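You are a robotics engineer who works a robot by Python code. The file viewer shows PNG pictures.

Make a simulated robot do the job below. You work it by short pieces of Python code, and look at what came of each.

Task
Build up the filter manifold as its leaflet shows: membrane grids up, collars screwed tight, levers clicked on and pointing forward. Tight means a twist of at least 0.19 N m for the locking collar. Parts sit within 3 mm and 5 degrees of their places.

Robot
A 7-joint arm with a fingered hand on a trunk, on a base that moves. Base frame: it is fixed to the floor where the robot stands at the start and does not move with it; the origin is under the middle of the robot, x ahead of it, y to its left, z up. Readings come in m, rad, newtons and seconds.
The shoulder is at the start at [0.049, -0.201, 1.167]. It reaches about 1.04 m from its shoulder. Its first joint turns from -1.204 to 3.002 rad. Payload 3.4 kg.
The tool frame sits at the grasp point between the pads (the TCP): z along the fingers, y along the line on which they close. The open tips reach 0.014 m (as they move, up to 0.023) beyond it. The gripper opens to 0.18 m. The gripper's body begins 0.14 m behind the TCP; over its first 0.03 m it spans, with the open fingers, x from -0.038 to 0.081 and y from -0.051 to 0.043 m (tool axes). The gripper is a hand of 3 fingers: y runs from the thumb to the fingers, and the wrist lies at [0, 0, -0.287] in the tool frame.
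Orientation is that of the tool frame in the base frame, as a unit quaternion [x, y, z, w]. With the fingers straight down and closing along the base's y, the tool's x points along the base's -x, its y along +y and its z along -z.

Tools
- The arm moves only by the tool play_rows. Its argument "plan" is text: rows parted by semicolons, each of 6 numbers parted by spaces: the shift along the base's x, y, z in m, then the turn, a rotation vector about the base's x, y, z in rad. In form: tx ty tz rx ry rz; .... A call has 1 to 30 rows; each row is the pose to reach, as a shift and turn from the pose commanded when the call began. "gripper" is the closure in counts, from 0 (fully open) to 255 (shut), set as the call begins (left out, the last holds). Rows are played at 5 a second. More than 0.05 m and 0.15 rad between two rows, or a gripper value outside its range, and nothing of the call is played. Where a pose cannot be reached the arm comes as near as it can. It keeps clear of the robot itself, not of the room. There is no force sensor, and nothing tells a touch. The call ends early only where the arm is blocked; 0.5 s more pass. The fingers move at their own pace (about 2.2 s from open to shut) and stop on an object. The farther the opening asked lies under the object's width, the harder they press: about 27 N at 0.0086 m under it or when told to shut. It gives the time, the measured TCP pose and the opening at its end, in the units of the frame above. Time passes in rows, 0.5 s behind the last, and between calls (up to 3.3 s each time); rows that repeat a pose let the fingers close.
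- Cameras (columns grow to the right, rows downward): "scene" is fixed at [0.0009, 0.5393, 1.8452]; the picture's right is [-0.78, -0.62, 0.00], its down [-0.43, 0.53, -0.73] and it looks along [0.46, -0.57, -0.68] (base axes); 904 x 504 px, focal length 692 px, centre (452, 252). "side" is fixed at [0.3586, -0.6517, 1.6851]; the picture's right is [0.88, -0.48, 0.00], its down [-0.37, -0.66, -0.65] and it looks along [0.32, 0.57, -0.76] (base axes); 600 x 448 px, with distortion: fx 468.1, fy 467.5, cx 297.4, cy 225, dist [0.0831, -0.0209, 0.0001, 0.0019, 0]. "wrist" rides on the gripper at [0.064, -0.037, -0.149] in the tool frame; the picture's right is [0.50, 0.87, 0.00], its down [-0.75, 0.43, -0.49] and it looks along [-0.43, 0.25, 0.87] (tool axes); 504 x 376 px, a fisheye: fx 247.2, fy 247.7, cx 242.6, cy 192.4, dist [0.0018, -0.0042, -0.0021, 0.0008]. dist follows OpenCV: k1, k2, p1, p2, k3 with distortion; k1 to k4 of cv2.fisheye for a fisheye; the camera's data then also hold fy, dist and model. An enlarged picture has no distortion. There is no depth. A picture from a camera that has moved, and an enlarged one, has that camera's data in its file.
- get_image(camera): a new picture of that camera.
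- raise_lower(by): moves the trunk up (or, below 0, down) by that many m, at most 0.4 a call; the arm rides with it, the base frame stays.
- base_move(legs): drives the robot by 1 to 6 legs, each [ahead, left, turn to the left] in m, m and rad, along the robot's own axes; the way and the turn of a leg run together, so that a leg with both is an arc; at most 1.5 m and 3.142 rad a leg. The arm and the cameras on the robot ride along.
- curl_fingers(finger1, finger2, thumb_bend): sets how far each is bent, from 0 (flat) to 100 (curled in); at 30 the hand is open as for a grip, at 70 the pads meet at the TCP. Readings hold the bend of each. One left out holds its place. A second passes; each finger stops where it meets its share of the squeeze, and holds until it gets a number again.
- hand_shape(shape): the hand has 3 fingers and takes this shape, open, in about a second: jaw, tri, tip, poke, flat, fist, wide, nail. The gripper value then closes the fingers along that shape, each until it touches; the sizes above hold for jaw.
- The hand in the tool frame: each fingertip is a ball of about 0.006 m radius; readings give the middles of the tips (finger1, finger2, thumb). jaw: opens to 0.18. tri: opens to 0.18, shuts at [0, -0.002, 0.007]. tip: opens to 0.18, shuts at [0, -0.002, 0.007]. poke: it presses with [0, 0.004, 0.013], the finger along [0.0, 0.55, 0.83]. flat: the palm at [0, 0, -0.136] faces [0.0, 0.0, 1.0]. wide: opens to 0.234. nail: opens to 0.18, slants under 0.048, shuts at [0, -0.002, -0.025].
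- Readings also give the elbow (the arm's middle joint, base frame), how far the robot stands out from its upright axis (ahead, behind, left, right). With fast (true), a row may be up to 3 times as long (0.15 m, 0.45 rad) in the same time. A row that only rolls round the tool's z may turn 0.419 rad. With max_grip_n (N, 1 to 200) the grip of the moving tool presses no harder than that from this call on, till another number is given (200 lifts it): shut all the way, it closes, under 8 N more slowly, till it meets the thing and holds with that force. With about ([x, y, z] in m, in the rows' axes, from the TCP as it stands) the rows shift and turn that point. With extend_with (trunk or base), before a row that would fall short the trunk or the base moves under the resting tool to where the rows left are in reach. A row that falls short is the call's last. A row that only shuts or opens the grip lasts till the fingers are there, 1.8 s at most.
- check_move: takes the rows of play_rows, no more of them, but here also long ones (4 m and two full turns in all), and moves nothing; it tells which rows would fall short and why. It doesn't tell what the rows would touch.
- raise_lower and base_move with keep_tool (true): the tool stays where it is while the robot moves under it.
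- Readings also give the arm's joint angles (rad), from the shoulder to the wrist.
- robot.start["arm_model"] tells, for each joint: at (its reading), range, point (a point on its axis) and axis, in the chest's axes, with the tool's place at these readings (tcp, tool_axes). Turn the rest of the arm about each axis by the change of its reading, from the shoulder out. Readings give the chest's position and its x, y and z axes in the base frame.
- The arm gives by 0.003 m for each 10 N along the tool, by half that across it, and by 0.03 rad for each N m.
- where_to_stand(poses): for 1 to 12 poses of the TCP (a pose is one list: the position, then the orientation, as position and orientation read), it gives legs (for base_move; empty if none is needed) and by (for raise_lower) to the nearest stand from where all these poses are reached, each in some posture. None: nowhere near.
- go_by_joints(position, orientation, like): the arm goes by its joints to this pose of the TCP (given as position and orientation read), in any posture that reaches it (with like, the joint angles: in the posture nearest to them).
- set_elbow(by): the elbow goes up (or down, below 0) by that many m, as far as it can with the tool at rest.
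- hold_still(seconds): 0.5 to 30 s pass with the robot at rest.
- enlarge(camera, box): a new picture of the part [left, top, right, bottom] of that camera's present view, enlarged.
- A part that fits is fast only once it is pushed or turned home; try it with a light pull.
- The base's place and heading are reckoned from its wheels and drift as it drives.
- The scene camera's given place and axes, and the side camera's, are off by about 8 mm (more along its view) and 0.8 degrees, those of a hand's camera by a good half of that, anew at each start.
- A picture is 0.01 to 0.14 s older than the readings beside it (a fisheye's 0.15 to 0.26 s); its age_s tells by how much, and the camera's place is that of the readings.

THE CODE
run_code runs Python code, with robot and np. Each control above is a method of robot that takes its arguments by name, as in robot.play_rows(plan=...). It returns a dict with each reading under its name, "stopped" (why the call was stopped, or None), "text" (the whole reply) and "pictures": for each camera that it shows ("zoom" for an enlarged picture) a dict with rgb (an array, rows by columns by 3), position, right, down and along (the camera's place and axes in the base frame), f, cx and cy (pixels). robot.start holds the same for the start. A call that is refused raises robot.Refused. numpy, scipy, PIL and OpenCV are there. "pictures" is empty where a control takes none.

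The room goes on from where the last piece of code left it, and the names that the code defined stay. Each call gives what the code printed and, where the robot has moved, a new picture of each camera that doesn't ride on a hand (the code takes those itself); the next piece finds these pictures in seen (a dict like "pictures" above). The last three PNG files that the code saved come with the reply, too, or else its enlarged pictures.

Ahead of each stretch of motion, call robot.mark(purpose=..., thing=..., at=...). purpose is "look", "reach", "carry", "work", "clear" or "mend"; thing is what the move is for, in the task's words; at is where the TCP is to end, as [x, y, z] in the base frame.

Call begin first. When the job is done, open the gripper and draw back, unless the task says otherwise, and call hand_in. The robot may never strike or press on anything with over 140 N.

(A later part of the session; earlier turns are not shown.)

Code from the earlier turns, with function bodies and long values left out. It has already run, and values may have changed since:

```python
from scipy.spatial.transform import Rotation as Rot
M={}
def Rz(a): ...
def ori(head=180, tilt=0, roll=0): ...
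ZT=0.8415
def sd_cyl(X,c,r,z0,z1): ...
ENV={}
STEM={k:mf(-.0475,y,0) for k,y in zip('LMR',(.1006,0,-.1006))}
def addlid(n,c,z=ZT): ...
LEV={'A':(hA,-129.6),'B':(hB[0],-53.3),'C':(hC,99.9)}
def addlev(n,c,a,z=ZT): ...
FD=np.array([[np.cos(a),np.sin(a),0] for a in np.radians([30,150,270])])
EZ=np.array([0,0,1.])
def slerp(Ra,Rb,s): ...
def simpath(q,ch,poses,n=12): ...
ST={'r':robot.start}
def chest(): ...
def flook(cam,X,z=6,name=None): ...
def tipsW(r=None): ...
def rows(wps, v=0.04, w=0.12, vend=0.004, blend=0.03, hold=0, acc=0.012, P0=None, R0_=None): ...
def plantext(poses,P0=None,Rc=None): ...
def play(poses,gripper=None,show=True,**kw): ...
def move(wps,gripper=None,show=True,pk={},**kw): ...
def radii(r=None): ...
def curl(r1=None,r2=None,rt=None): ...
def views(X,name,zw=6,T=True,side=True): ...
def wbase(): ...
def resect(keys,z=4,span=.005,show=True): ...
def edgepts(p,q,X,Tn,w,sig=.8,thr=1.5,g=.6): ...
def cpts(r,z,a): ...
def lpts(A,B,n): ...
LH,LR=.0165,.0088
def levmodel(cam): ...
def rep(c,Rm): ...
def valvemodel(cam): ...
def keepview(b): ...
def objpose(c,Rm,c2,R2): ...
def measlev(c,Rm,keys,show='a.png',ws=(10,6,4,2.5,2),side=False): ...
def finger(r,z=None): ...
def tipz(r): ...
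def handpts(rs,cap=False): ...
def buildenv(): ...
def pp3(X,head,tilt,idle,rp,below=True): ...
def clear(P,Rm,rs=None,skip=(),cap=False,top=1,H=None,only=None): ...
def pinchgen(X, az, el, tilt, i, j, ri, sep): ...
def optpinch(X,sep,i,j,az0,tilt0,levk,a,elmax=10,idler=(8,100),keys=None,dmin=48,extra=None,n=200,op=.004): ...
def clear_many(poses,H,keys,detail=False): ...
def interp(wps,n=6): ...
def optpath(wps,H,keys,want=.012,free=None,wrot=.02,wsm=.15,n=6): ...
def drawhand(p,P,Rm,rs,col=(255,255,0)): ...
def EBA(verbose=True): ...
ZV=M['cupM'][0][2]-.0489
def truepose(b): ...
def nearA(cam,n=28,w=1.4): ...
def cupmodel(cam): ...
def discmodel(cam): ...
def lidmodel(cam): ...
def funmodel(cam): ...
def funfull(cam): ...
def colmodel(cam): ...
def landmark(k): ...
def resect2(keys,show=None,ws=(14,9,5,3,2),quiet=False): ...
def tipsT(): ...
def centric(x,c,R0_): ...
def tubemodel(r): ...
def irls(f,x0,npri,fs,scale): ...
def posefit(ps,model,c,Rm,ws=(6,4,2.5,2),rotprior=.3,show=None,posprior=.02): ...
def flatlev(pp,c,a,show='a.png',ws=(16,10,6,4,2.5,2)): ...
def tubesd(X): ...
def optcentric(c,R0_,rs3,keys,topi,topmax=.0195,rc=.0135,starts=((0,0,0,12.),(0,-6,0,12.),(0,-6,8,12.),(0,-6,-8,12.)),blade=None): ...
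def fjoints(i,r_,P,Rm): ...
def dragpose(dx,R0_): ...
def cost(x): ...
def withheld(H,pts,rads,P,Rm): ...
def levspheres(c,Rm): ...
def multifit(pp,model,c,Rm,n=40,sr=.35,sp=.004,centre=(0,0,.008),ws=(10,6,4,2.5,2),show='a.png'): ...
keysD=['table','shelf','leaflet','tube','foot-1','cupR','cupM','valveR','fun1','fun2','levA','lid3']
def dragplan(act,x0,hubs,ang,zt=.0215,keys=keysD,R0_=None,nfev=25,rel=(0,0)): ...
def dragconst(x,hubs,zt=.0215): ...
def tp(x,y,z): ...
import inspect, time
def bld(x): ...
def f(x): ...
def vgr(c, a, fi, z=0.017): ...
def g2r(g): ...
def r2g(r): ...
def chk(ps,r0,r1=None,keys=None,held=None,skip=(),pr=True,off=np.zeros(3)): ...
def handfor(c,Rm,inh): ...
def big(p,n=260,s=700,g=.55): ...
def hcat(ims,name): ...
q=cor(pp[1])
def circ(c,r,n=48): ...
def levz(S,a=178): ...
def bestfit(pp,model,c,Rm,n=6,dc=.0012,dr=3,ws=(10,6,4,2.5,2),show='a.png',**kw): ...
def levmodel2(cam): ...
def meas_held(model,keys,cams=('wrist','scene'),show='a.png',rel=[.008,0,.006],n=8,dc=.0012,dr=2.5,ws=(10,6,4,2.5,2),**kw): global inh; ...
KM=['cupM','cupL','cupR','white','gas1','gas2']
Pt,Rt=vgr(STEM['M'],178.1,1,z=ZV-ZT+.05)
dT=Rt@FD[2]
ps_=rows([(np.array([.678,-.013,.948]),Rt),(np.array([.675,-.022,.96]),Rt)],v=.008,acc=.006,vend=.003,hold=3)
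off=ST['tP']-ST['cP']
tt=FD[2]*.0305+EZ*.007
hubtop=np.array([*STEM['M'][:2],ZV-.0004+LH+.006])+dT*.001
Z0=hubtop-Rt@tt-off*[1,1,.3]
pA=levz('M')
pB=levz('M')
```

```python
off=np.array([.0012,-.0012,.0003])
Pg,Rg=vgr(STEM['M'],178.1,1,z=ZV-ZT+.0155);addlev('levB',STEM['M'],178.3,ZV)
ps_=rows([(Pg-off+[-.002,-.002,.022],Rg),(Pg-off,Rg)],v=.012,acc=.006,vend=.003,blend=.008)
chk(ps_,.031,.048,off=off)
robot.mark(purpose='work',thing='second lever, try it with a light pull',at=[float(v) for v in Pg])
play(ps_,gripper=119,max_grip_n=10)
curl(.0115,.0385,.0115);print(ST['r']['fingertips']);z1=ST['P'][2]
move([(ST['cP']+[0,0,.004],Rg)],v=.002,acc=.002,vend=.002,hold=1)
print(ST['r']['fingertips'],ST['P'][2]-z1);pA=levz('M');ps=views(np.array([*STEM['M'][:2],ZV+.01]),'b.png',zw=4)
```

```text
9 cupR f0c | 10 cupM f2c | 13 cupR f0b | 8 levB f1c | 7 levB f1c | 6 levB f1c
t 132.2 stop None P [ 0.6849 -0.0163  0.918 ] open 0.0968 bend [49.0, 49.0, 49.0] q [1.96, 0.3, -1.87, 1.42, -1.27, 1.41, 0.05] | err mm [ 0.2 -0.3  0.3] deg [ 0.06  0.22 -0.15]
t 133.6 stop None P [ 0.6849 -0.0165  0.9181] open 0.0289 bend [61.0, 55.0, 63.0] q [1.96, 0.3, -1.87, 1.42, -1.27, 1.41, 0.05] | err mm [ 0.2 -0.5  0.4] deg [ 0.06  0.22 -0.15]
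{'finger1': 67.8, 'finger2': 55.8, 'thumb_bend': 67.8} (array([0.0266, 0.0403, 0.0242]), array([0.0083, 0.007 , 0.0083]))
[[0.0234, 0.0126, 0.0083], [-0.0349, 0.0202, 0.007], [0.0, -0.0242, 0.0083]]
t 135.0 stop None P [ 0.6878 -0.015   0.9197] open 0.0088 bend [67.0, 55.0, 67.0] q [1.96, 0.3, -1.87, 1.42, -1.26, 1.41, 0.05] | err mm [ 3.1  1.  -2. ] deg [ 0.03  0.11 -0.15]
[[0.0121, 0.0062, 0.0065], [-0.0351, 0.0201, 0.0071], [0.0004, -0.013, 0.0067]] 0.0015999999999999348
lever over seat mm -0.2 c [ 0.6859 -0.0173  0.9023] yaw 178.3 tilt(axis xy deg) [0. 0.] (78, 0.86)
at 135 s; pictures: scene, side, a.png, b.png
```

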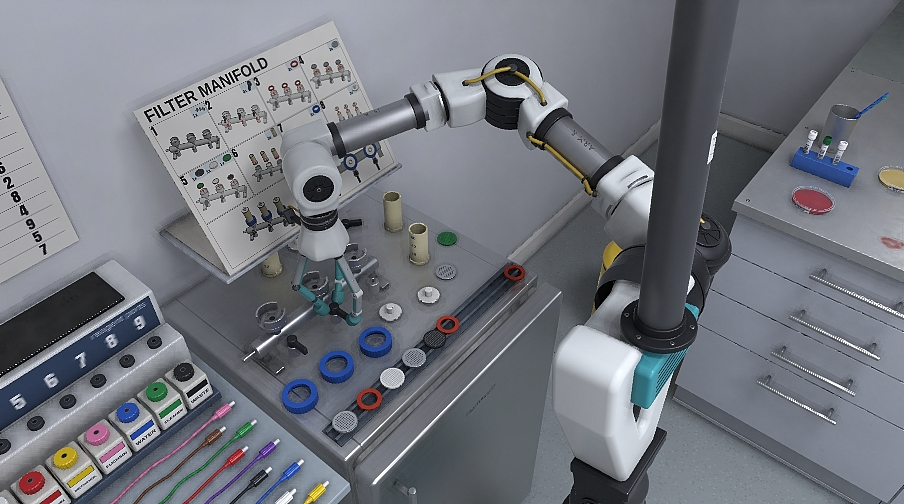

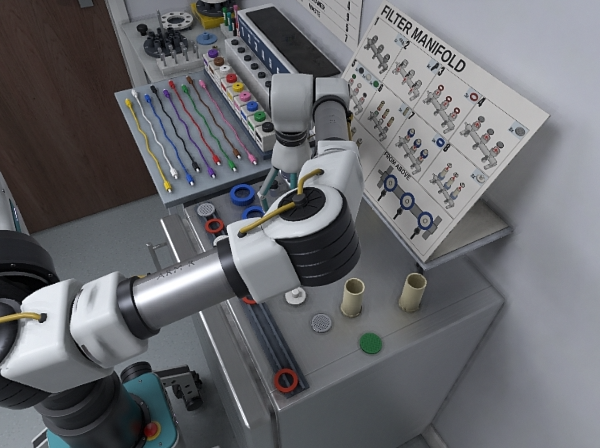

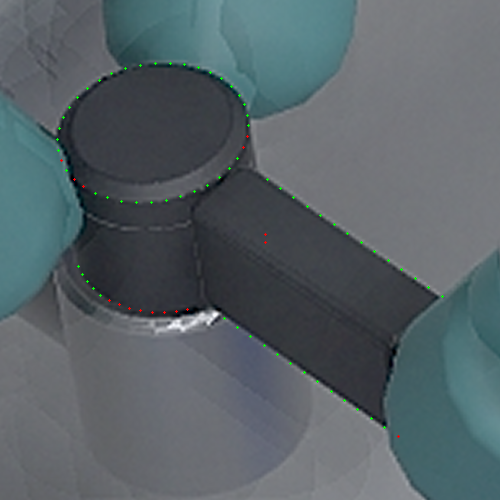

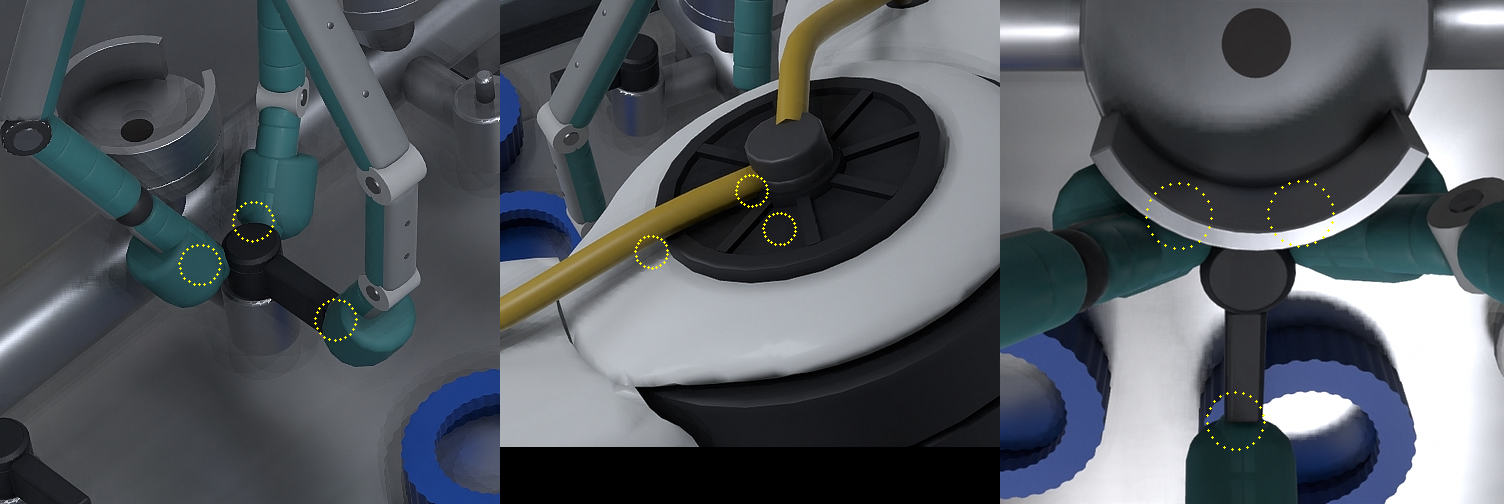

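```python
LEV['M']=(np.array([*STEM['M'][:2],ZV-.0003+LH]),178.3);LEV['L']=(np.array([*STEM['L'][:2],ZV-.0004+LH]),178.1)
ENV.pop('levB');addlev('levM',STEM['M'],178.3,ZV);LEV.pop('B',None)
print(LEV,keysD)
hA,aA=LEV['A'];hubsA=[hA[:2],np.array([.845,-.222]),np.array([.80,-.207]),np.array([.755,-.2]),np.array([.71,-.197]),np.array([.672,-.197])]
keysA=['table','shelf','leaflet','wall','tube','foot-1','cupR','valveR','cupM','valveM','levM','fun1','fun2','fun3','lid1','lid2','lid3','col3','sup3','green']
t0=time.time();res=[]
for act in (2,0,1):
  for head in (150,170,200):
    for rel in (0,60,-60,180):
      for r0 in ((.02,.02),(.09,.09)):
        roll={2:0,0:-120,1:120}[act]+rel
        R0_=ori(head,60,roll);rs=np.ones(3)*r0[1];rs[act]=r0[0]
        x0=np.r_[rs,np.concatenate([Rot.from_matrix(ori(head,t,roll)@R0_.T).as_rotvec() for t in np.linspace(60,25,6)])]
        if act==2 or True:
            c,rs2,w,cl=dragplan(act,x0,hubsA,aA,zt=.0205,keys=keysA,R0_=R0_,nfev=8);res.append((c,act,head,rel,r0,rs2,w,min(cl)))
    if time.time()-t0>100: break
  print(act,time.time()-t0)
  if time.time()-t0>60: break
res.sort(key=lambda r:r[0])
def hto(Rm):
    z=-Rm[:,2];return round(float(np.degrees(np.arctan2(z[1],z[0]))%360)),round(float(np.degrees(np.arccos(z[2]))))
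for r in res[:12]: print('%.2e'%r[0],r[1:5],r[5].round(3),[hto(R_) for _,R_ in r[6]],r[7])
```

```text
{'A': (array([ 0.8812, -0.2417,  0.8663]), np.float64(-129.56071680980057)), 'C': (array([ 0.564 , -0.3262,  0.8664]), np.float64(101.14105705773235)), 'M': (array([ 0.6859, -0.0172,  0.9187]), 178.3), 'L': (array([0.6892, 0.0829, 0.9186]), 178.1)} ['table', 'shelf', 'leaflet', 'tube', 'foot-1', 'cupR', 'cupM', 'valveR', 'fun1', 'fun2', 'levA', 'lid3']
2 44.49751877784729
0 99.55352973937988
1.34e-05 (0, 170, 0, (0.02, 0.02)) [0.048 0.009 0.008] [(178, 69), (181, 62), (180, 58), (180, 53), (179, 49), (173, 46)] (10.9, 'shelf', 'f1a')
4.17e-05 (2, 170, 0, (0.02, 0.02)) [0.008 0.008 0.041] [(178, 67), (180, 62), (180, 56), (180, 52), (179, 48), (170, 44)] (9.6, 'tube', 'f0c')
4.81e-05 (0, 200, 0, (0.02, 0.02)) [0.043 0.008 0.008] [(197, 70), (190, 59), (188, 56), (190, 66), (186, 63), (190, 55)] (9.0, 'fun1', 'palm')
7.02e-05 (2, 200, 0, (0.02, 0.02)) [0.008 0.008 0.041] [(197, 70), (191, 59), (189, 53), (191, 67), (185, 64), (190, 55)] (9.0, 'shelf', 'f1a')
1.42e-04 (0, 150, 0, (0.02, 0.02)) [0.014 0.008 0.008] [(162, 60), (163, 50), (163, 38), (165, 33), (123, 29), (124, 28)] (8.4, 'fun1', 'f2b')
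3.72e-04 (2, 150, 0, (0.02, 0.02)) [0.008 0.008 0.012] [(157, 60), (162, 50), (176, 41), (167, 36), (120, 28), (118, 25)] (4.9, 'cupR', 'cam')
4.88e-04 (0, 200, -60, (0.02, 0.02)) [0.008 0.017 0.017] [(169, 59), (189, 49), (207, 41), (175, 23), (134, 9), (206, 26)] (6.1, 'tube', 'f1c')
1.50e-03 (0, 170, 60, (0.02, 0.02)) [0.013 0.008 0.008] [(156, 60), (171, 53), (202, 41), (169, 17), (153, 53), (164, 41)] (1.5, 'fun1', 'cam')
1.61e-03 (0, 170, 60, (0.09, 0.09)) [0.095 0.095 0.044] [(180, 65), (207, 72), (176, 51), (174, 49), (175, 41), (178, 38)] (1.2, 'fun2', 'f2c')
2.07e-03 (2, 170, -60, (0.02, 0.02)) [0.008 0.029 0.008] [(170, 66), (172, 55), (181, 68), (213, 64), (206, 65), (200, 62)] (1.2, 'table', 'f2a')
3.08e-03 (0, 170, -60, (0.02, 0.02)) [0.008 0.008 0.039] [(169, 65), (172, 56), (181, 65), (212, 66), (201, 69), (200, 66)] (1.4, 'table', 'f0a')
3.54e-03 (2, 200, -60, (0.02, 0.02)) [0.015 0.013 0.009] [(178, 48), (194, 50), (204, 49), (185, 33), (115, 11), (242, 18)] (-0.9, 'fun1', 'cam')
at 135 s; pictures: none, as the robot has not moved
```

```python
c,act,head,rel,r0,rsA,wA,_=res[0]
R0_=wA[0][1];x0=np.r_[rsA,np.concatenate([Rot.from_matrix(R_@R0_.T).as_rotvec() for _,R_ in wA])]
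c,rsA,wA,cl=dragplan(0,x0,hubsA,aA,zt=.0205,keys=keysA,R0_=R0_,nfev=25);print(c,rsA,[hto(R_) for _,R_ in wA]);print(cl)
rsA=np.array([round(rsA[0],3),.009,.009]);HA=handpts(rsA)
preA=(wA[0][0]+[0,0,.008],wA[0][1])
P0,R0c=ST['cP'],ST['cR']
w0=[(P0+[-.003,0,.05],R0c),(np.array([.665,-.05,1.01]),Rz(-30)@R0c),(np.array([.68,-.14,1.03]),ori(180,30,-90)),(np.array([.74,-.2,.99]),ori(180,55,-120)),(np.array([.80,-.215,.94]),ori(180,64,-120)),(np.array([.84,-.23,.925]),wA[0][1]),preA]
keysAll=[k for k in ENV if k not in ('levM','valveM')]
w1=optpath(w0,HA,[k for k in keysA if k not in('levM','valveM')]+['levA'],want=.02,free=[2,3,4,5],n=4)
print([(np.round(p,3).tolist(),hto(R_)) for p,R_ in w1])
pA_=rows(w1,v=.04,w=.14,hold=2);print(len(pA_));chk(pA_,rsA,keys=keysAll)
q=np.array(ST['r']['joint angles']);q=simpath(q,chest(ST['r']),[('w%d'%i,p,R_) for i,(p,R_) in enumerate(w1+wA)])
print(robot.check_move(plan=plantext(w1+wA))['text'])
```

```text
1.0670630897696801e-05 [0.0482 0.008  0.008 ] [(179, 70), (181, 63), (180, 58), (180, 53), (179, 50), (174, 46)]
[(12.2, 'shelf', 'palm'), (12.9, 'shelf', 'f1a'), (12.3, 'shelf', 'f2a'), (12.1, 'fun1', 'cam'), (13.2, 'fun1', 'cam'), (16.9, 'fun1', 'cam'), (20.6, 'shelf', 'f1a'), (22.9, 'table', 'f0b'), (23.9, 'table', 'f0b'), (19.7, 'cupR', 'f1b'), (15.3, 'cupR', 'f1b'), (12.4, 'cupR', 'f1b'), (12.2, 'cupR', 'f1b'), (12.5, 'cupR', 'f1b'), (13.0, 'fun1', 'f2b'), (11.8, 'fun1', 'f2b')]
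[([0.682, -0.016, 0.972], (180, 0)), ([0.665, -0.05, 1.01], (180, 0)), ([0.677, -0.104, 1.009], (208, 19)), ([0.704, -0.158, 0.984], (195, 36)), ([0.739, -0.197, 0.946], (185, 49)), ([0.791, -0.22, 0.915], (175, 59)), ([0.891, -0.242, 0.926], (179, 70))]
27
12 cupM f2c | 14 cupM f2c | 23 cupM f2c | 32 cupM f2c | 43 cupM f2c | 54 cupM f2c | 60 cupR f0c | 59 cupR f0c | 58 cupR f0c | 54 cupR f2c | 48 cupR f2c | 41 cupR f2c | 32 cupR f1c | 26 cupR f1c | 19 cupR f1c | 18 cupR f1c | 18 cupR f1b | 19 cupR f1b | 19 fun1 f0b | 18 fun1 f0a | 14 fun1 f0a | 12 fun1 cam | 8 levA f0c | 5 levA f0c | 5 levA f0c | 5 levA f0c | 5 levA f0c
Traceback (most recent call last):
  File "code138", line 12, in <module>
    q=np.array(ST['r']['joint angles']);q=simpath(q,chest(ST['r']),[('w%d'%i,p,R_) for i,(p,R_) in enumerate(w1+wA)])
                                                    ~~~~~^^^^^^^^^
TypeError: chest() takes 0 positional arguments but 1 was given
at 135 s; pictures: none, as the robot has not moved
```

```python
q=np.array(ST['r']['joint angles']);q=simpath(q,chest(),[('w%d'%i,p,R_) for i,(p,R_) in enumerate(w1+wA)])
print(robot.check_move(plan=plantext(w1+wA))['text'])
print([j['range'] for j in robot.start['arm_model']['joints']] if 'joints' in robot.start['arm_model'] else robot.start['arm_model'])
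```

```text
   w0 [ 2.03  0.32 -1.83  1.42 -1.22  1.48  0.03] 0.0 [ 0.53 -0.34  1.28]
   w1 [ 2.13  0.4  -1.86  1.51 -1.15  1.5   0.54] 0.0 [ 0.51 -0.37  1.31]
   w2 [ 2.21  0.7  -1.9   1.85 -1.37  1.21  1.11] 0.0 [ 0.45 -0.48  1.31]
   w3 [ 2.22  0.88 -1.97  2.09 -1.79  1.06  1.72] 0.0 [ 0.42 -0.53  1.29]
   w4 [ 2.09  0.92 -1.97  2.21 -2.28  1.11  2.3 ] 0.0 [ 0.42 -0.54  1.25]
   w5 [ 1.9   0.83 -1.94  2.16 -2.63  1.27  2.71] 0.0 [ 0.46 -0.52  1.21]
   w6 [ 2.05  0.7  -2.25  1.93 -2.86  1.01  3.  ] 0.034 [ 0.48 -0.48  1.25]
   w7 [ 2.04  0.69 -2.25  1.92 -2.86  1.01  3.  ] 0.061 [ 0.48 -0.48  1.25]
   w8 [ 2.1   0.7  -2.26  1.98 -2.73  0.97  2.94] 0.04 [ 0.47 -0.48  1.27]
   w9 [ 2.15  0.69 -2.26  2.06 -2.58  1.02  2.92] 0.0 [ 0.47 -0.48  1.28]
   w10 [ 2.19  0.7  -2.25  2.14 -2.47  1.06  2.92] 0.0 [ 0.46 -0.48  1.29]
   w11 [ 2.23  0.71 -2.25  2.22 -2.38  1.11  2.92] 0.0 [ 0.45 -0.48  1.3 ]
   w12 [ 2.26  0.64 -2.24  2.27 -2.27  1.19  2.89] 0.0 [ 0.46 -0.46  1.32]
every row is in reach
fingertips at the last pose, as now bent (base frame): [[0.696, -0.196, 0.896], [0.721, -0.161, 0.918], [0.709, -0.207, 0.911]]
{'at': [0.40422, 2.33159, -0.14608, 1.78774, -0.82013, 1.6242, 1.62874], 'range': [[-1.15192, 2.96706], [-0.40143, 2.56563], [-2.56563, 2.56563], [0.03491, 2.51327], [-2.86234, 2.86234], [-2.00713, 2.00713], [-3.00197, 3.00197]], 'point': [[0.018, -0.1196, 0.0011], [0.018, -0.1946, 0.0015], [-0.0135, -0.2777, 0.0751], [-0.0564, -0.4751, 0.2563], [0.0538, -0.4917, 0.2953], [0.2884, -0.4114, 0.3306], [0.2938, -0.412, 0.2758]], 'axis': [[-0.0005, -1.0, 0.0055], [-0.9188, -0.0017, -0.3948], [-0.2726, -0.7207, 0.6374], [-0.1488, 0.6861, 0.7121], [0.9869, 0.0582, 0.1502], [-0.0565, 0.9983, -0.0157], [0.0978, -0.0101, -0.9952]], 'slides': [False, False, False, False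, False, False, False], 'tcp': [0.3165, -0.4143, 0.0448], 'tool_axes': [[-0.9952, 0.0002, -0.0978], [0.0011, 0.9999, -0.0101], [0.0978, -0.0101, -0.9952]]}
at 135 s; pictures: scene, side
```

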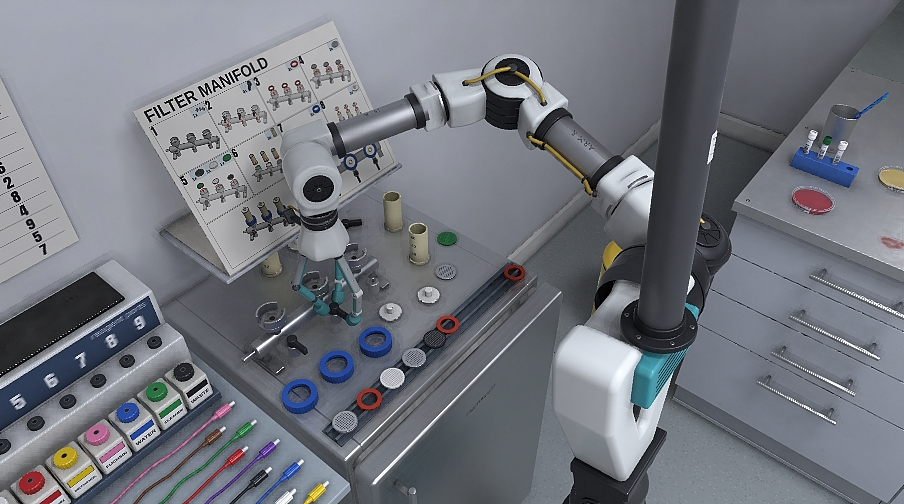

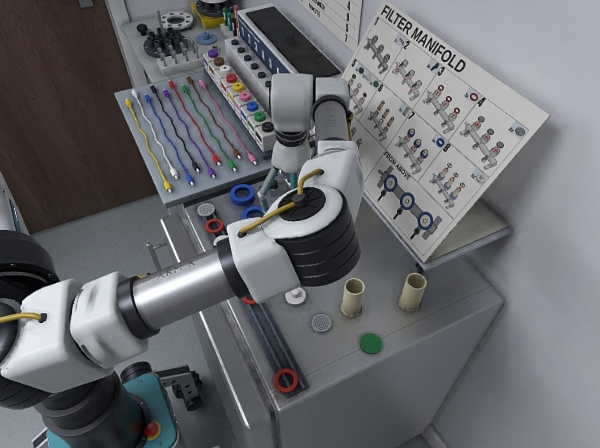

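```python
c,act,head,rel,r0,rsA,wA,_=res[1]
R0_=wA[0][1];x0=np.r_[rsA,np.concatenate([Rot.from_matrix(R_@R0_.T).as_rotvec() for _,R_ in wA])]
c,rsA,wA,cl=dragplan(2,x0,hubsA,aA,zt=.0205,keys=keysA,R0_=R0_,nfev=30);print(c,rsA,[hto(R_) for _,R_ in wA]);print(cl)
rsA=np.array([.009,.009,round(rsA[2],3)]);HA=handpts(rsA)
preA=(wA[0][0]+[-.002,0,.009],wA[0][1])
P0,R0c=ST['cP'],ST['cR']
w0=[(P0+[-.003,0,.05],R0c),(np.array([.665,-.05,1.0]),Rz(30)@R0c),(np.array([.68,-.14,1.02]),ori(180,25,35)),(np.array([.71,-.18,.98]),ori(180,45,0)),(np.array([.75,-.2,.945]),ori(180,54,0)),(np.array([.80,-.22,.92]),ori(180,60,0)),preA]
w1=optpath(w0,HA,[k for k in keysA if k not in('levM','valveM')]+['levA'],want=.02,free=[2,3,4,5],n=4)
print([(np.round(p,3).tolist(),hto(R_)) for p,R_ in w1])
pA_=rows(w1,v=.04,w=.14,hold=2);print(len(pA_));chk(pA_,rsA,keys=keysAll)
q=np.array(ST['r']['joint angles']);q=simpath(q,chest(),[('w%d'%i,p,R_) for i,(p,R_) in enumerate(w1+wA)])
print(robot.check_move(plan=plantext(w1+wA))['text'])
```

```text
2.574153039946035e-05 [0.008  0.008  0.0427] [(179, 68), (181, 62), (180, 56), (180, 52), (178, 49), (171, 44)]
[(10.9, 'shelf', 'f0a'), (10.3, 'shelf', 'f0a'), (10.4, 'shelf', 'f0a'), (11.2, 'shelf', 'f0a'), (12.9, 'shelf', 'f0a'), (15.3, 'shelf', 'f0a'), (18.7, 'shelf', 'f0a'), (22.1, 'table', 'f2b'), (23.0, 'table', 'f2b'), (21.6, 'tube', 'f2b'), (16.6, 'cupR', 'f0b'), (13.0, 'cupR', 'f0b'), (12.5, 'cupR', 'f0b'), (11.0, 'tube', 'f0c'), (10.7, 'tube', 'f0c'), (11.3, 'lid2', 'f2b')]
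[([0.682, -0.016, 0.972], (180, 0)), ([0.665, -0.05, 1.0], (180, 0)), ([0.657, -0.096, 0.993], (137, 15)), ([0.667, -0.147, 0.966], (147, 29)), ([0.702, -0.192, 0.932], (158, 43)), ([0.771, -0.223, 0.908], (169, 56)), ([0.888, -0.249, 0.921], (179, 68))]
27
10 cupM f0c | 13 cupM f0c | 23 cupM f2c | 30 cupM f2c | 39 cupM f2c | 48 cupM f2c | 54 cupM f2c | 56 cupR f0c | 51 cupR f0c | 44 cupR f0c | 36 cupR f0c | 30 cupR f0c | 27 cupR f0c | 22 cupR f0c | 20 cupR f0c | 18 cupR f0b | 18 cupR f0b | 18 cupR f0b | 18 cupR f0b | 20 table f2b | 16 fun1 f2a | 11 shelf f0a | 6 shelf f0a | 3 shelf f0a | 3 shelf f0a | 3 shelf f0a | 3 shelf f0a
   w0 [ 2.03  0.32 -1.83  1.42 -1.22  1.48  0.03] 0.0 [ 0.53 -0.34  1.28]
   w1 [ 2.05  0.42 -1.77  1.51 -1.23  1.55 -0.48] 0.0 [ 0.52 -0.38  1.28]
   w2 [ 2.12  0.45 -1.81  1.71 -1.42  1.57 -0.68] 0.0 [ 0.51 -0.39  1.31]
   w3 [ 2.16  0.51 -1.9   1.94 -1.68  1.53 -0.86] 0.0 [ 0.49 -0.41  1.31]
   w4 [ 2.17  0.58 -2.05  2.12 -2.04  1.43 -1.04] 0.0 [ 0.48 -0.44  1.31]
   w5 [ 2.16  0.61 -2.25  2.15 -2.48  1.28 -1.24] 0.0 [ 0.48 -0.45  1.29]
   w6 [ 2.03  0.73 -2.22  1.93 -2.85  1.   -1.07] 0.0 [ 0.47 -0.49  1.25]
   w7 [ 2.04  0.7  -2.27  1.92 -2.86  1.   -1.02] 0.005 [ 0.48 -0.48  1.25]
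   w8 [ 2.11  0.7  -2.29  1.98 -2.73  0.96 -1.09] 0.0 [ 0.47 -0.48  1.27]
   w9 [ 2.18  0.68 -2.29  2.05 -2.54  0.98 -1.14] 0.0 [ 0.47 -0.47  1.29]
   w10 [ 2.23  0.67 -2.3   2.13 -2.44  1.02 -1.18] 0.0 [ 0.46 -0.47  1.31]
   w11 [ 2.27  0.66 -2.31  2.22 -2.35  1.08 -1.2 ] 0.0 [ 0.45 -0.47  1.32]
   w12 [ 2.31  0.56 -2.31  2.23 -2.18  1.14 -1.29] 0.0 [ 0.46 -0.44  1.34]
every row is in reach
fingertips at the last pose, as now bent (base frame): [[0.708, -0.184, 0.904], [0.716, -0.23, 0.918], [0.693, -0.196, 0.892]]
at 135 s; pictures: scene, side
```

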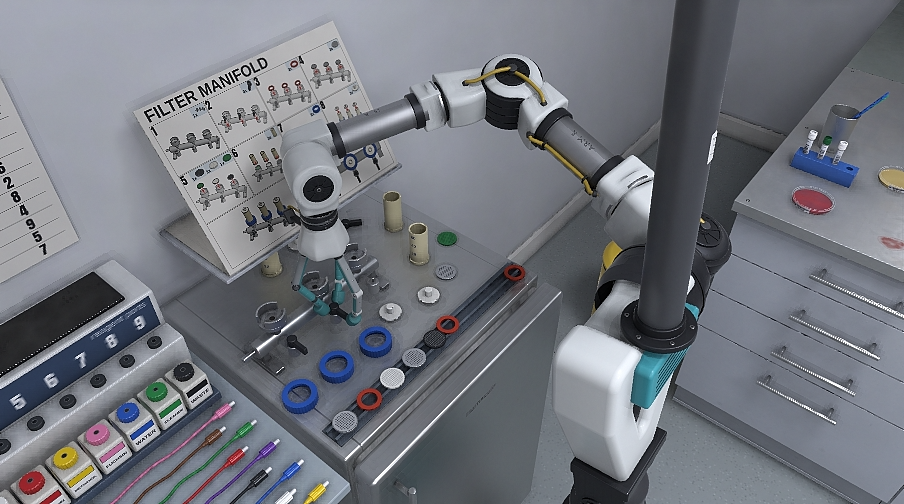

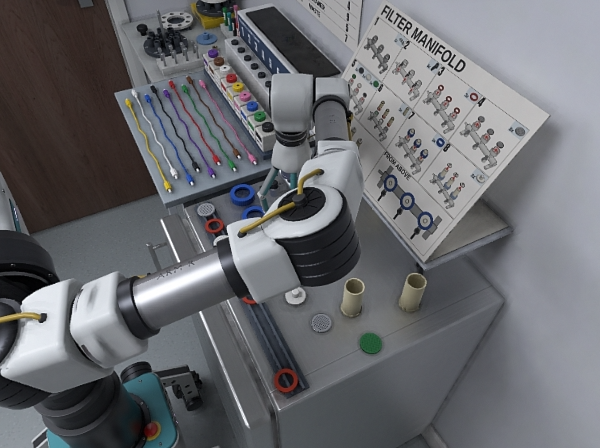

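```python
def rotabout(pose,pt,rv):
    D=Rot.from_rotvec(rv).as_matrix();return (pt+D@(pose[0]-pt),D@pose[1])
piv=wA[0][0]+wA[0][1]@[0,0,-.10]+[0,0,.045]
preA=rotabout(wA[0],piv,[0,-np.radians(4),0]);tlA=FD[2]*rsA[2]+EZ*.0075
print(hto(preA[1]),preA[0]+preA[1]@tlA-hA,clear(*preA,rsA,top=3,skip=('levM',)))
stopA=(preA[0]+[-.045,.012,-.001],slerp(w1[-2][1],preA[1],.6))
w2=w1[:-1]+[stopA]
robot.mark(purpose='clear',thing='second lever',at=[float(v) for v in w1[0][0]])
curl(.02,.048,.03)
move([w1[0]],v=.025,vend=.01,pk=dict(max_grip_n=200))
robot.mark(purpose='reach',thing='third lever under the shelf',at=[float(v) for v in wA[0][0]])
curl(.009,.009,.043)
pA_=rows(w2[1:],v=.035,w=.14,hold=2);chk(pA_,rsA,keys=keysAll)
play(pA_);print(radii())
resect2(['cupR','fub2','fub3','lid3','levA','fub1'],show='c.png')
ps=views(hA+[-.03,0,.03],'b.png',zw=2.5)
```

```text
(179, 72) [0.0084 0.     0.01  ] [(0.00026, 'levA', 'f2c'), (0.00875, 'fun1', 'palm'), (0.01011, 'leaflet', 'f0a')]
t 136.4 stop None P [ 0.6844 -0.0165  0.9231] open 0.0297 bend [64.0, 51.0, 58.0] q [1.97, 0.3, -1.87, 1.42, -1.26, 1.41, 0.05] | err mm [-0.3 -0.5  1.4] deg [ 0.06  0.22 -0.15]
{'finger1': 64.0, 'finger2': 51.5, 'thumb_bend': 59.6} (array([0.0192, 0.0497, 0.0311]), array([0.0069, 0.0075, 0.0075]))
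t 137.6 stop None P [ 0.681  -0.0157  0.9712] open 0.03 bend [64.0, 51.0, 58.0] q [2.03, 0.3, -1.85, 1.41, -1.21, 1.47, 0.04] | err mm [-0.7  0.3 -0.5] deg [ 0.03  0.11 -0.15]
t 138.7 stop None P [ 0.6811 -0.0158  0.9713] open 0.0343 bend [69.0, 69.0, 53.0] q [2.03, 0.3, -1.85, 1.41, -1.21, 1.47, 0.04] | err mm [-0.6  0.2 -0.4] deg [ 0.06  0.22 -0.15]
{'finger1': 69.0, 'finger2': 69.0, 'thumb_bend': 53.7} (array([0.0089, 0.0096, 0.0438]), array([0.0068, 0.0067, 0.0074]))
22 cupM f0c | 27 cupM f2c | 35 cupM f2c | 45 cupM f2c | 52 cupM f2c | 55 cupM f2c | 52 cupR f0c | 46 cupR f0c | 38 cupR f0c | 31 cupR f0c | 28 cupR f0c | 23 cupR f0c | 20 cupR f0c | 18 cupR f0b | 18 cupR f0b | 18 cupR f0b | 18 cupR f0b | 20 table f2b | 19 fun1 f2a | 13 fun1 palm | 10 fun1 palm | 10 fun1 palm | 10 fun1 palm | 10 fun1 palm
t 143.5 stop None P [ 0.8512 -0.2384  0.9187] open 0.0343 bend [69.0, 69.0, 53.0] q [2.08, 0.66, -2.25, 2.02, -2.74, 1.14, -1.12] | err mm [ 0.7 -1.1  0.9] deg [ 0.04  0.16 -0.14]
(array([0.0089, 0.0089, 0.0438]), array([0.0068, 0.0073, 0.0074]))
resect ['fub2 8/28', 'lid3 37/48', 'levA 28/86'] true-cmd mm [ 0.7 -1.4  0.8] deg [0.09 0.82 0.38] true-read [ 0.  -0.3 -0. ]
at 144 s; pictures: scene, side, c.png, b.png
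```

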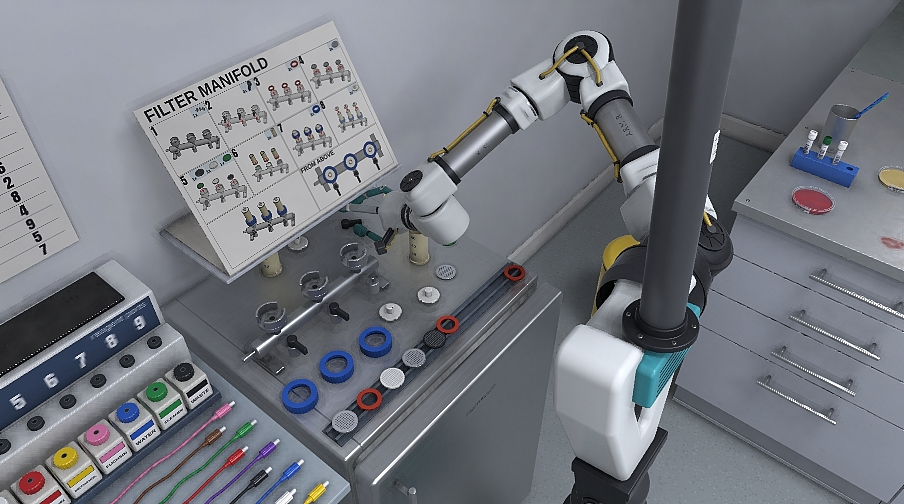

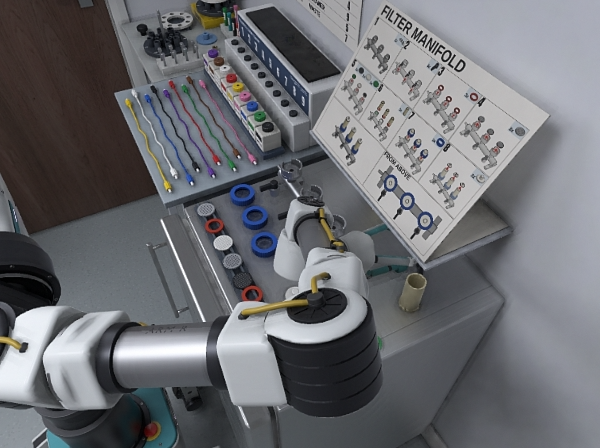

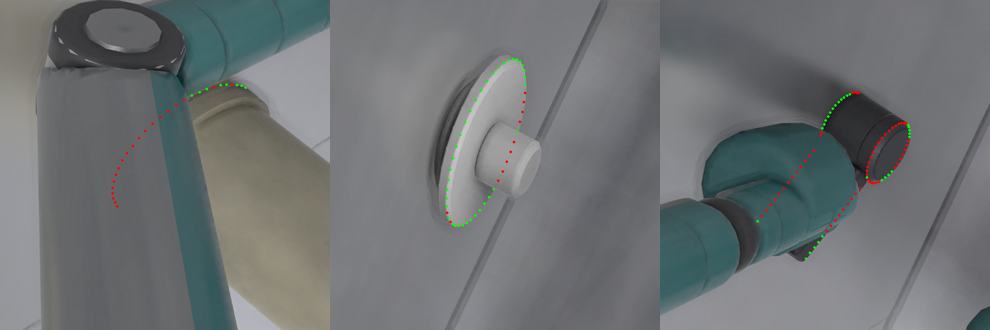

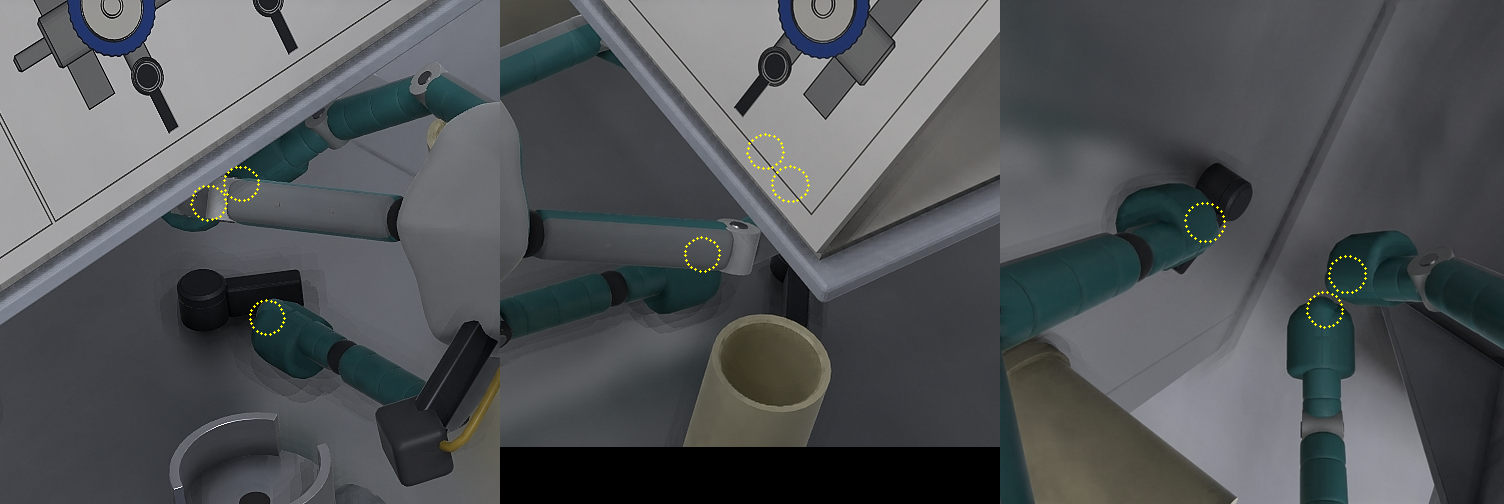

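```python
X=np.array([hA[0],hA[1],ZT+.008]);pp=[flook('scene',X)]
hA,aA=flatlev(pp,hA,aA,show='a.png');print(hA,aA);LEV['A']=(hA,aA);addlev('levA',hA,aA)
resect2(['lid3','levA'],ws=(9,5,3,2))
print(tipsT(),finger(.0438))
tlA=FD[2]*.0438+EZ*.0075;rsA=np.array([.009,.009,.0438]);HA=handpts(rsA)
for t in (64,66,68,70):
    Rm=ori(179,t,0);Rm=Rot.from_rotvec([0,-np.radians(t-hto(wA[0][1])[1]),0]).as_matrix()@wA[0][1]
    for h in (.0225,.028,.031):
        P=np.array([hA[0]+.0015,hA[1],ZT+h])-Rm@tlA;print(t,h,clear(P,Rm,rsA,top=3,skip=('levM',)))
```

```text
c [ 0.8812 -0.2417  0.8499] yaw -129.8 tilt(axis xy deg) [-0.  0.] (79, 0.94)
[ 0.8812 -0.2417  0.8664] -129.80478356810585
resect ['lid3 43/48', 'levA 42/86'] true-cmd mm [-0.7  0.1  2.1] deg [-0.31  1.25 -0.58] true-read [-1.4  1.2  1.3]
[[ 0.8586 -0.2304  0.9213]
 [ 0.8575 -0.2457  0.9207]
 [ 0.8376 -0.2331  0.8774]] (array([ 0.038, -0.136]), array([ 0.0718, -0.077 ]), array([ 0.065 , -0.0263]), array([0.0438, 0.0066]))
64 0.0225 [(-0.00131, 'shelf', 'palm'), (0.00288, 'leaflet', 'f0a'), (0.00792, 'levA', 'f2c')]
64 0.028 [(-0.00508, 'shelf', 'f0a'), (-0.00231, 'leaflet', 'f0a'), (0.01342, 'levA', 'f2c')]
64 0.031 [(-0.00808, 'shelf', 'f0a'), (-0.00491, 'leaflet', 'f0a'), (0.01642, 'levA', 'f2c')]
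66 0.0225 [(0.00328, 'shelf', 'palm'), (0.00624, 'leaflet', 'f0a'), (0.00762, 'levA', 'f2c')]
66 0.028 [(-0.00185, 'shelf', 'f0a'), (0.00136, 'leaflet', 'f0a'), (0.013, 'levA', 'f2c')]
66 0.031 [(-0.00485, 'shelf', 'f0a'), (-0.00159, 'leaflet', 'f0a'), (0.01586, 'levA', 'f2c')]
68 0.0225 [(0.00732, 'levA', 'f2c'), (0.00746, 'shelf', 'f0a'), (0.00887, 'leaflet', 'f0a')]
68 0.028 [(0.0022, 'shelf', 'f0a'), (0.00344, 'leaflet', 'f0a'), (0.01244, 'levA', 'f2c')]
68 0.031 [(-0.00052, 'shelf', 'f0a'), (0.00052, 'leaflet', 'f0a'), (0.0153, 'levA', 'f2c')]
70 0.0225 [(0.00681, 'levA', 'f2c'), (0.00862, 'fun1', 'palm'), (0.01173, 'leaflet', 'f0a')]
70 0.028 [(0.00652, 'shelf', 'f0a'), (0.00658, 'leaflet', 'f0a'), (0.01188, 'levA', 'f2c')]
70 0.031 [(0.00352, 'shelf', 'f0a'), (0.0039, 'leaflet', 'f0a'), (0.01434, 'cupR', 'cam')]
at 144 s; pictures: a.png
```

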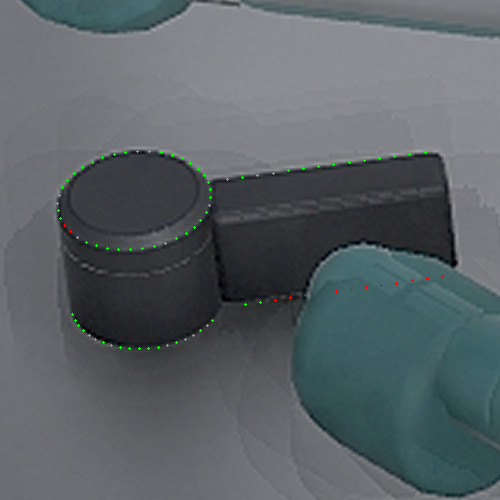

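```python
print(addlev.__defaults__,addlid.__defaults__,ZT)
Rm=wA[0][1];P=np.array([hA[0]+.0015,hA[1],ZT+.0225])-Rm@tlA
Xs=HA[0]@Rm.T+P;idx=[i for i,n in enumerate(HA[2]) if n=='f2c'];print(Xs[idx]-hA,HA[1][idx],ENV['levA'](Xs[idx]))
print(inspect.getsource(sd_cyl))
```

```text
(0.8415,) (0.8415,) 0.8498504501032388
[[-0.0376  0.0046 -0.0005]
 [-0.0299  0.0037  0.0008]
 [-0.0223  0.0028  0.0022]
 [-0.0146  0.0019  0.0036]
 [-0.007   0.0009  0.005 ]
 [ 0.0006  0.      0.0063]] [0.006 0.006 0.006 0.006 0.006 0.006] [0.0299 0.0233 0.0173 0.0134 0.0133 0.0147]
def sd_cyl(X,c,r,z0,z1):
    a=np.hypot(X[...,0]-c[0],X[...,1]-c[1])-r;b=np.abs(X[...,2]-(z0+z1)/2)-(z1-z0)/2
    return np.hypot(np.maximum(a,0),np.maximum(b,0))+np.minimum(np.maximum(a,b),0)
at 144 s; pictures: none, as the robot has not moved
```

```python
addlev.__defaults__=(ZT,);addlid.__defaults__=(ZT,)
for k in ('lid1','lid2','lid3'): print(k,ENV[k](np.array([[M[k][0][0],M[k][0][1],ZT+.026]])));addlid(k,M[k][0])
for k in ('fun1','col1','green','sup3','white','gas1'): print(k,M[k][0],ENV[k](np.array([M[k][0]])))
print(ENV['levL'](np.array([[*STEM['L'][:2],ZV+LH]])))
addlev('levA',hA,aA)
off=np.array([0,-.0007,.001])
def tA(t): return Rot.from_rotvec([0,-np.radians(t-hto(wA[0][1])[1]),0]).as_matrix()@wA[0][1]
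def tpA(x,y,h,Rm): return (np.array([x,y,ZT+h])-Rm@tlA,Rm)
wp=[tpA(hA[0]-.02,hA[1]+.001,.029,tA(70)),tpA(hA[0]+.001,hA[1]-.004,.028,tA(70)),tpA(hA[0]+.001,hA[1]-.004,.0207,tA(68.5))]
ps_=rows([(P-off,R_) for P,R_ in wp],v=.01,acc=.005,vend=.002,blend=.004,hold=1);chk(ps_,rsA,keys=keysAll,off=off)
print(robot.check_move(plan=plantext(ps_))['text'])
```

```text
lid1 [0.]
lid2 [0.]
lid3 [0.]
fun1 [ 0.6893 -0.262   0.9325] [0.0001]
col1 [0.6257 0.1342 0.8687] [0.0009]
green [ 0.6795 -0.3447  0.8543] [0.]
sup3 [ 0.6184 -0.2621  0.8532] [0.]
white [0.5233 0.0121 0.8669] [0.]
gas1 [0.5251 0.0691 0.867 ] [0.]
[0.]
8 fun1 palm | 6 fun1 palm | 4 fun1 palm | 6 levA f2c | 3 levA f2c | -1 levA f2c | -3 levA f2c | -3 levA f2c
would fall short: row 6 (row 6: joint 3, 5 at its end (1 is at the shoulder); short by 0.006 m and 0.017 rad; another posture of the arm reaches the last pose; with extend_with the robot looks for a place from which the rows are in reach)
fingertips at the last pose, as now bent (base frame): [[0.9, -0.246, 0.915], [0.899, -0.261, 0.914], [0.882, -0.245, 0.87]]
at 144 s; pictures: scene, side
```

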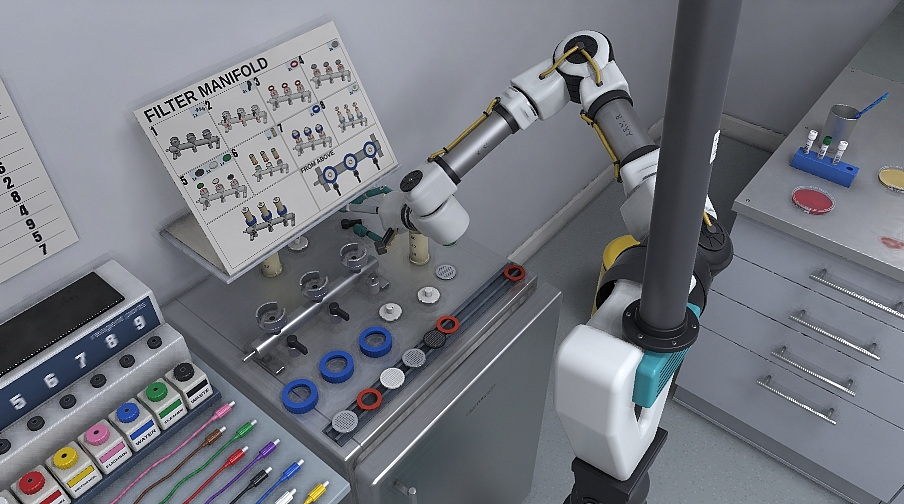

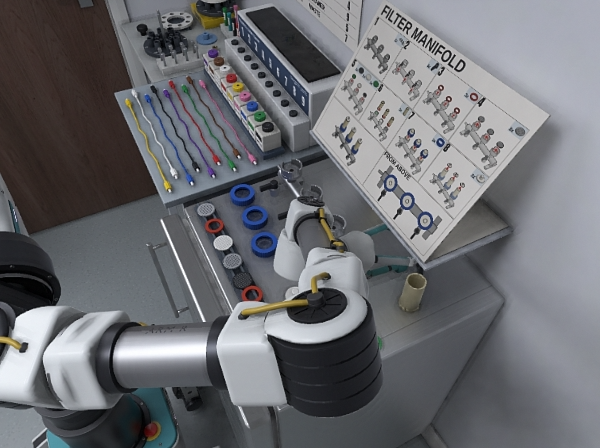

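```python
print(np.degrees(Rot.from_matrix(ori(179,68,0).T@wA[0][1]).as_rotvec()))
rl=np.degrees(Rot.from_matrix(ori(179,68,0).T@wA[0][1]).as_rotvec())[2]
for hd in (172,174,176):
  for dr in (-5,0,5):
    wp=[tpA(hA[0]-.02,hA[1]+.001,.029,ori(hd,69.5,rl+dr)),tpA(hA[0]+.001,hA[1]-.004,.0275,ori(hd,69.5,rl+dr)),tpA(hA[0]+.001,hA[1]-.004,.0207,ori(hd,68,rl+dr))]
    ps_=rows([(P-off,R_) for P,R_ in wp],v=.01,acc=.005,vend=.002,blend=.004,hold=1)
    print(hd,dr,chk(ps_,rsA,keys=keysAll,off=off,skip=('levA',),pr=False),robot.check_move(plan=plantext(ps_))['text'][:90].split('\n')[0])
```

```text
[ 0.1592 -0.3591 10.0993]
172 -5 (-3.3, 'cupR', 'cam') every row is in reach
172 0 (-1.5, 'cupR', 'cam') every row is in reach
172 5 (2.6, 'cupR', 'cam') every row is in reach
174 -5 (2.7, 'cupR', 'cam') every row is in reach
174 0 (4.1, 'cupR', 'cam') every row is in reach
174 5 (4.1, 'leaflet', 'f0a') every row is in reach
176 -5 (7.8, 'fun1', 'palm') every row is in reach
176 0 (6.0, 'fun1', 'palm') every row is in reach
176 5 (4.2, 'leaflet', 'f0a') every row is in reach
at 144 s; pictures: scene, side
```

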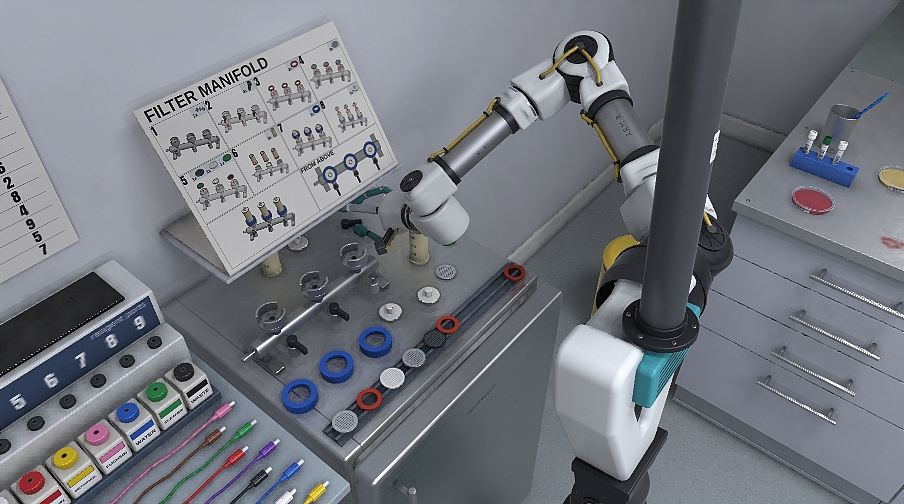

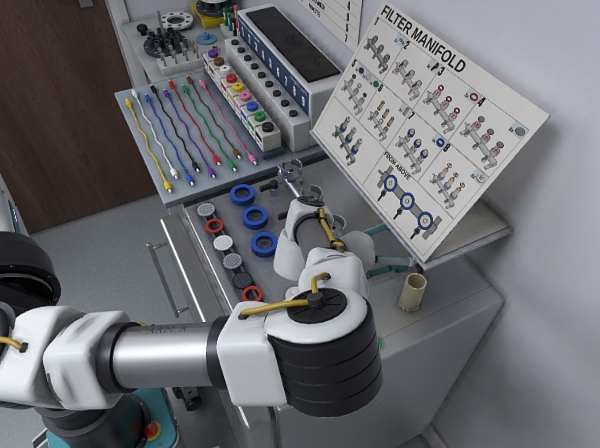

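```python
hd,dr=176,-5
wp=[tpA(hA[0]-.02,hA[1]+.001,.029,ori(hd,69.5,rl+dr)),tpA(hA[0]+.001,hA[1]-.004,.0275,ori(hd,69.5,rl+dr)),tpA(hA[0]+.001,hA[1]-.004,.0203,ori(hd,68,rl+dr))]
ps_=rows([(P-off,R_) for P,R_ in wp],v=.01,acc=.005,vend=.002,blend=.004,hold=2)
play(ps_);print(ST['r']['fingertips'],radii(),tipsW()[2]-hA)
ps=views(hA+[-.005,0,0],'b.png',zw=5)
o=posefit([ps[0]],levmodel2,hA-[0,0,LH],Rz(aA),ws=(6,4,2.5,2),posprior=np.array([.01,.01,1e-4]),show='a.png');print(rep(*o[:2]),o[2])
```

```text
t 145.9 stop None P [ 0.8925 -0.2496  0.9175] open 0.0355 bend [69.0, 69.0, 52.0] q [2.05, 0.67, -2.24, 1.92, -2.82, 1.07, -1.11] | err mm [ 1.2 -0.1  5.1] deg [ 0.22 -0.25  0.14]
[[0.0078, 0.0043, 0.0068], [-0.0075, 0.0049, 0.0073], [-0.0002, -0.0467, 0.0068]] (array([0.0089, 0.0089, 0.0467]), array([0.0068, 0.0073, 0.0068])) [ 0.0007 -0.0031  0.0054]
c [ 0.8823 -0.2416  0.8498] yaw -132.7 tilt(axis xy deg) [1.3 1.4] (62, 0.87)
at 146 s; pictures: scene, side, b.png, a.png
```

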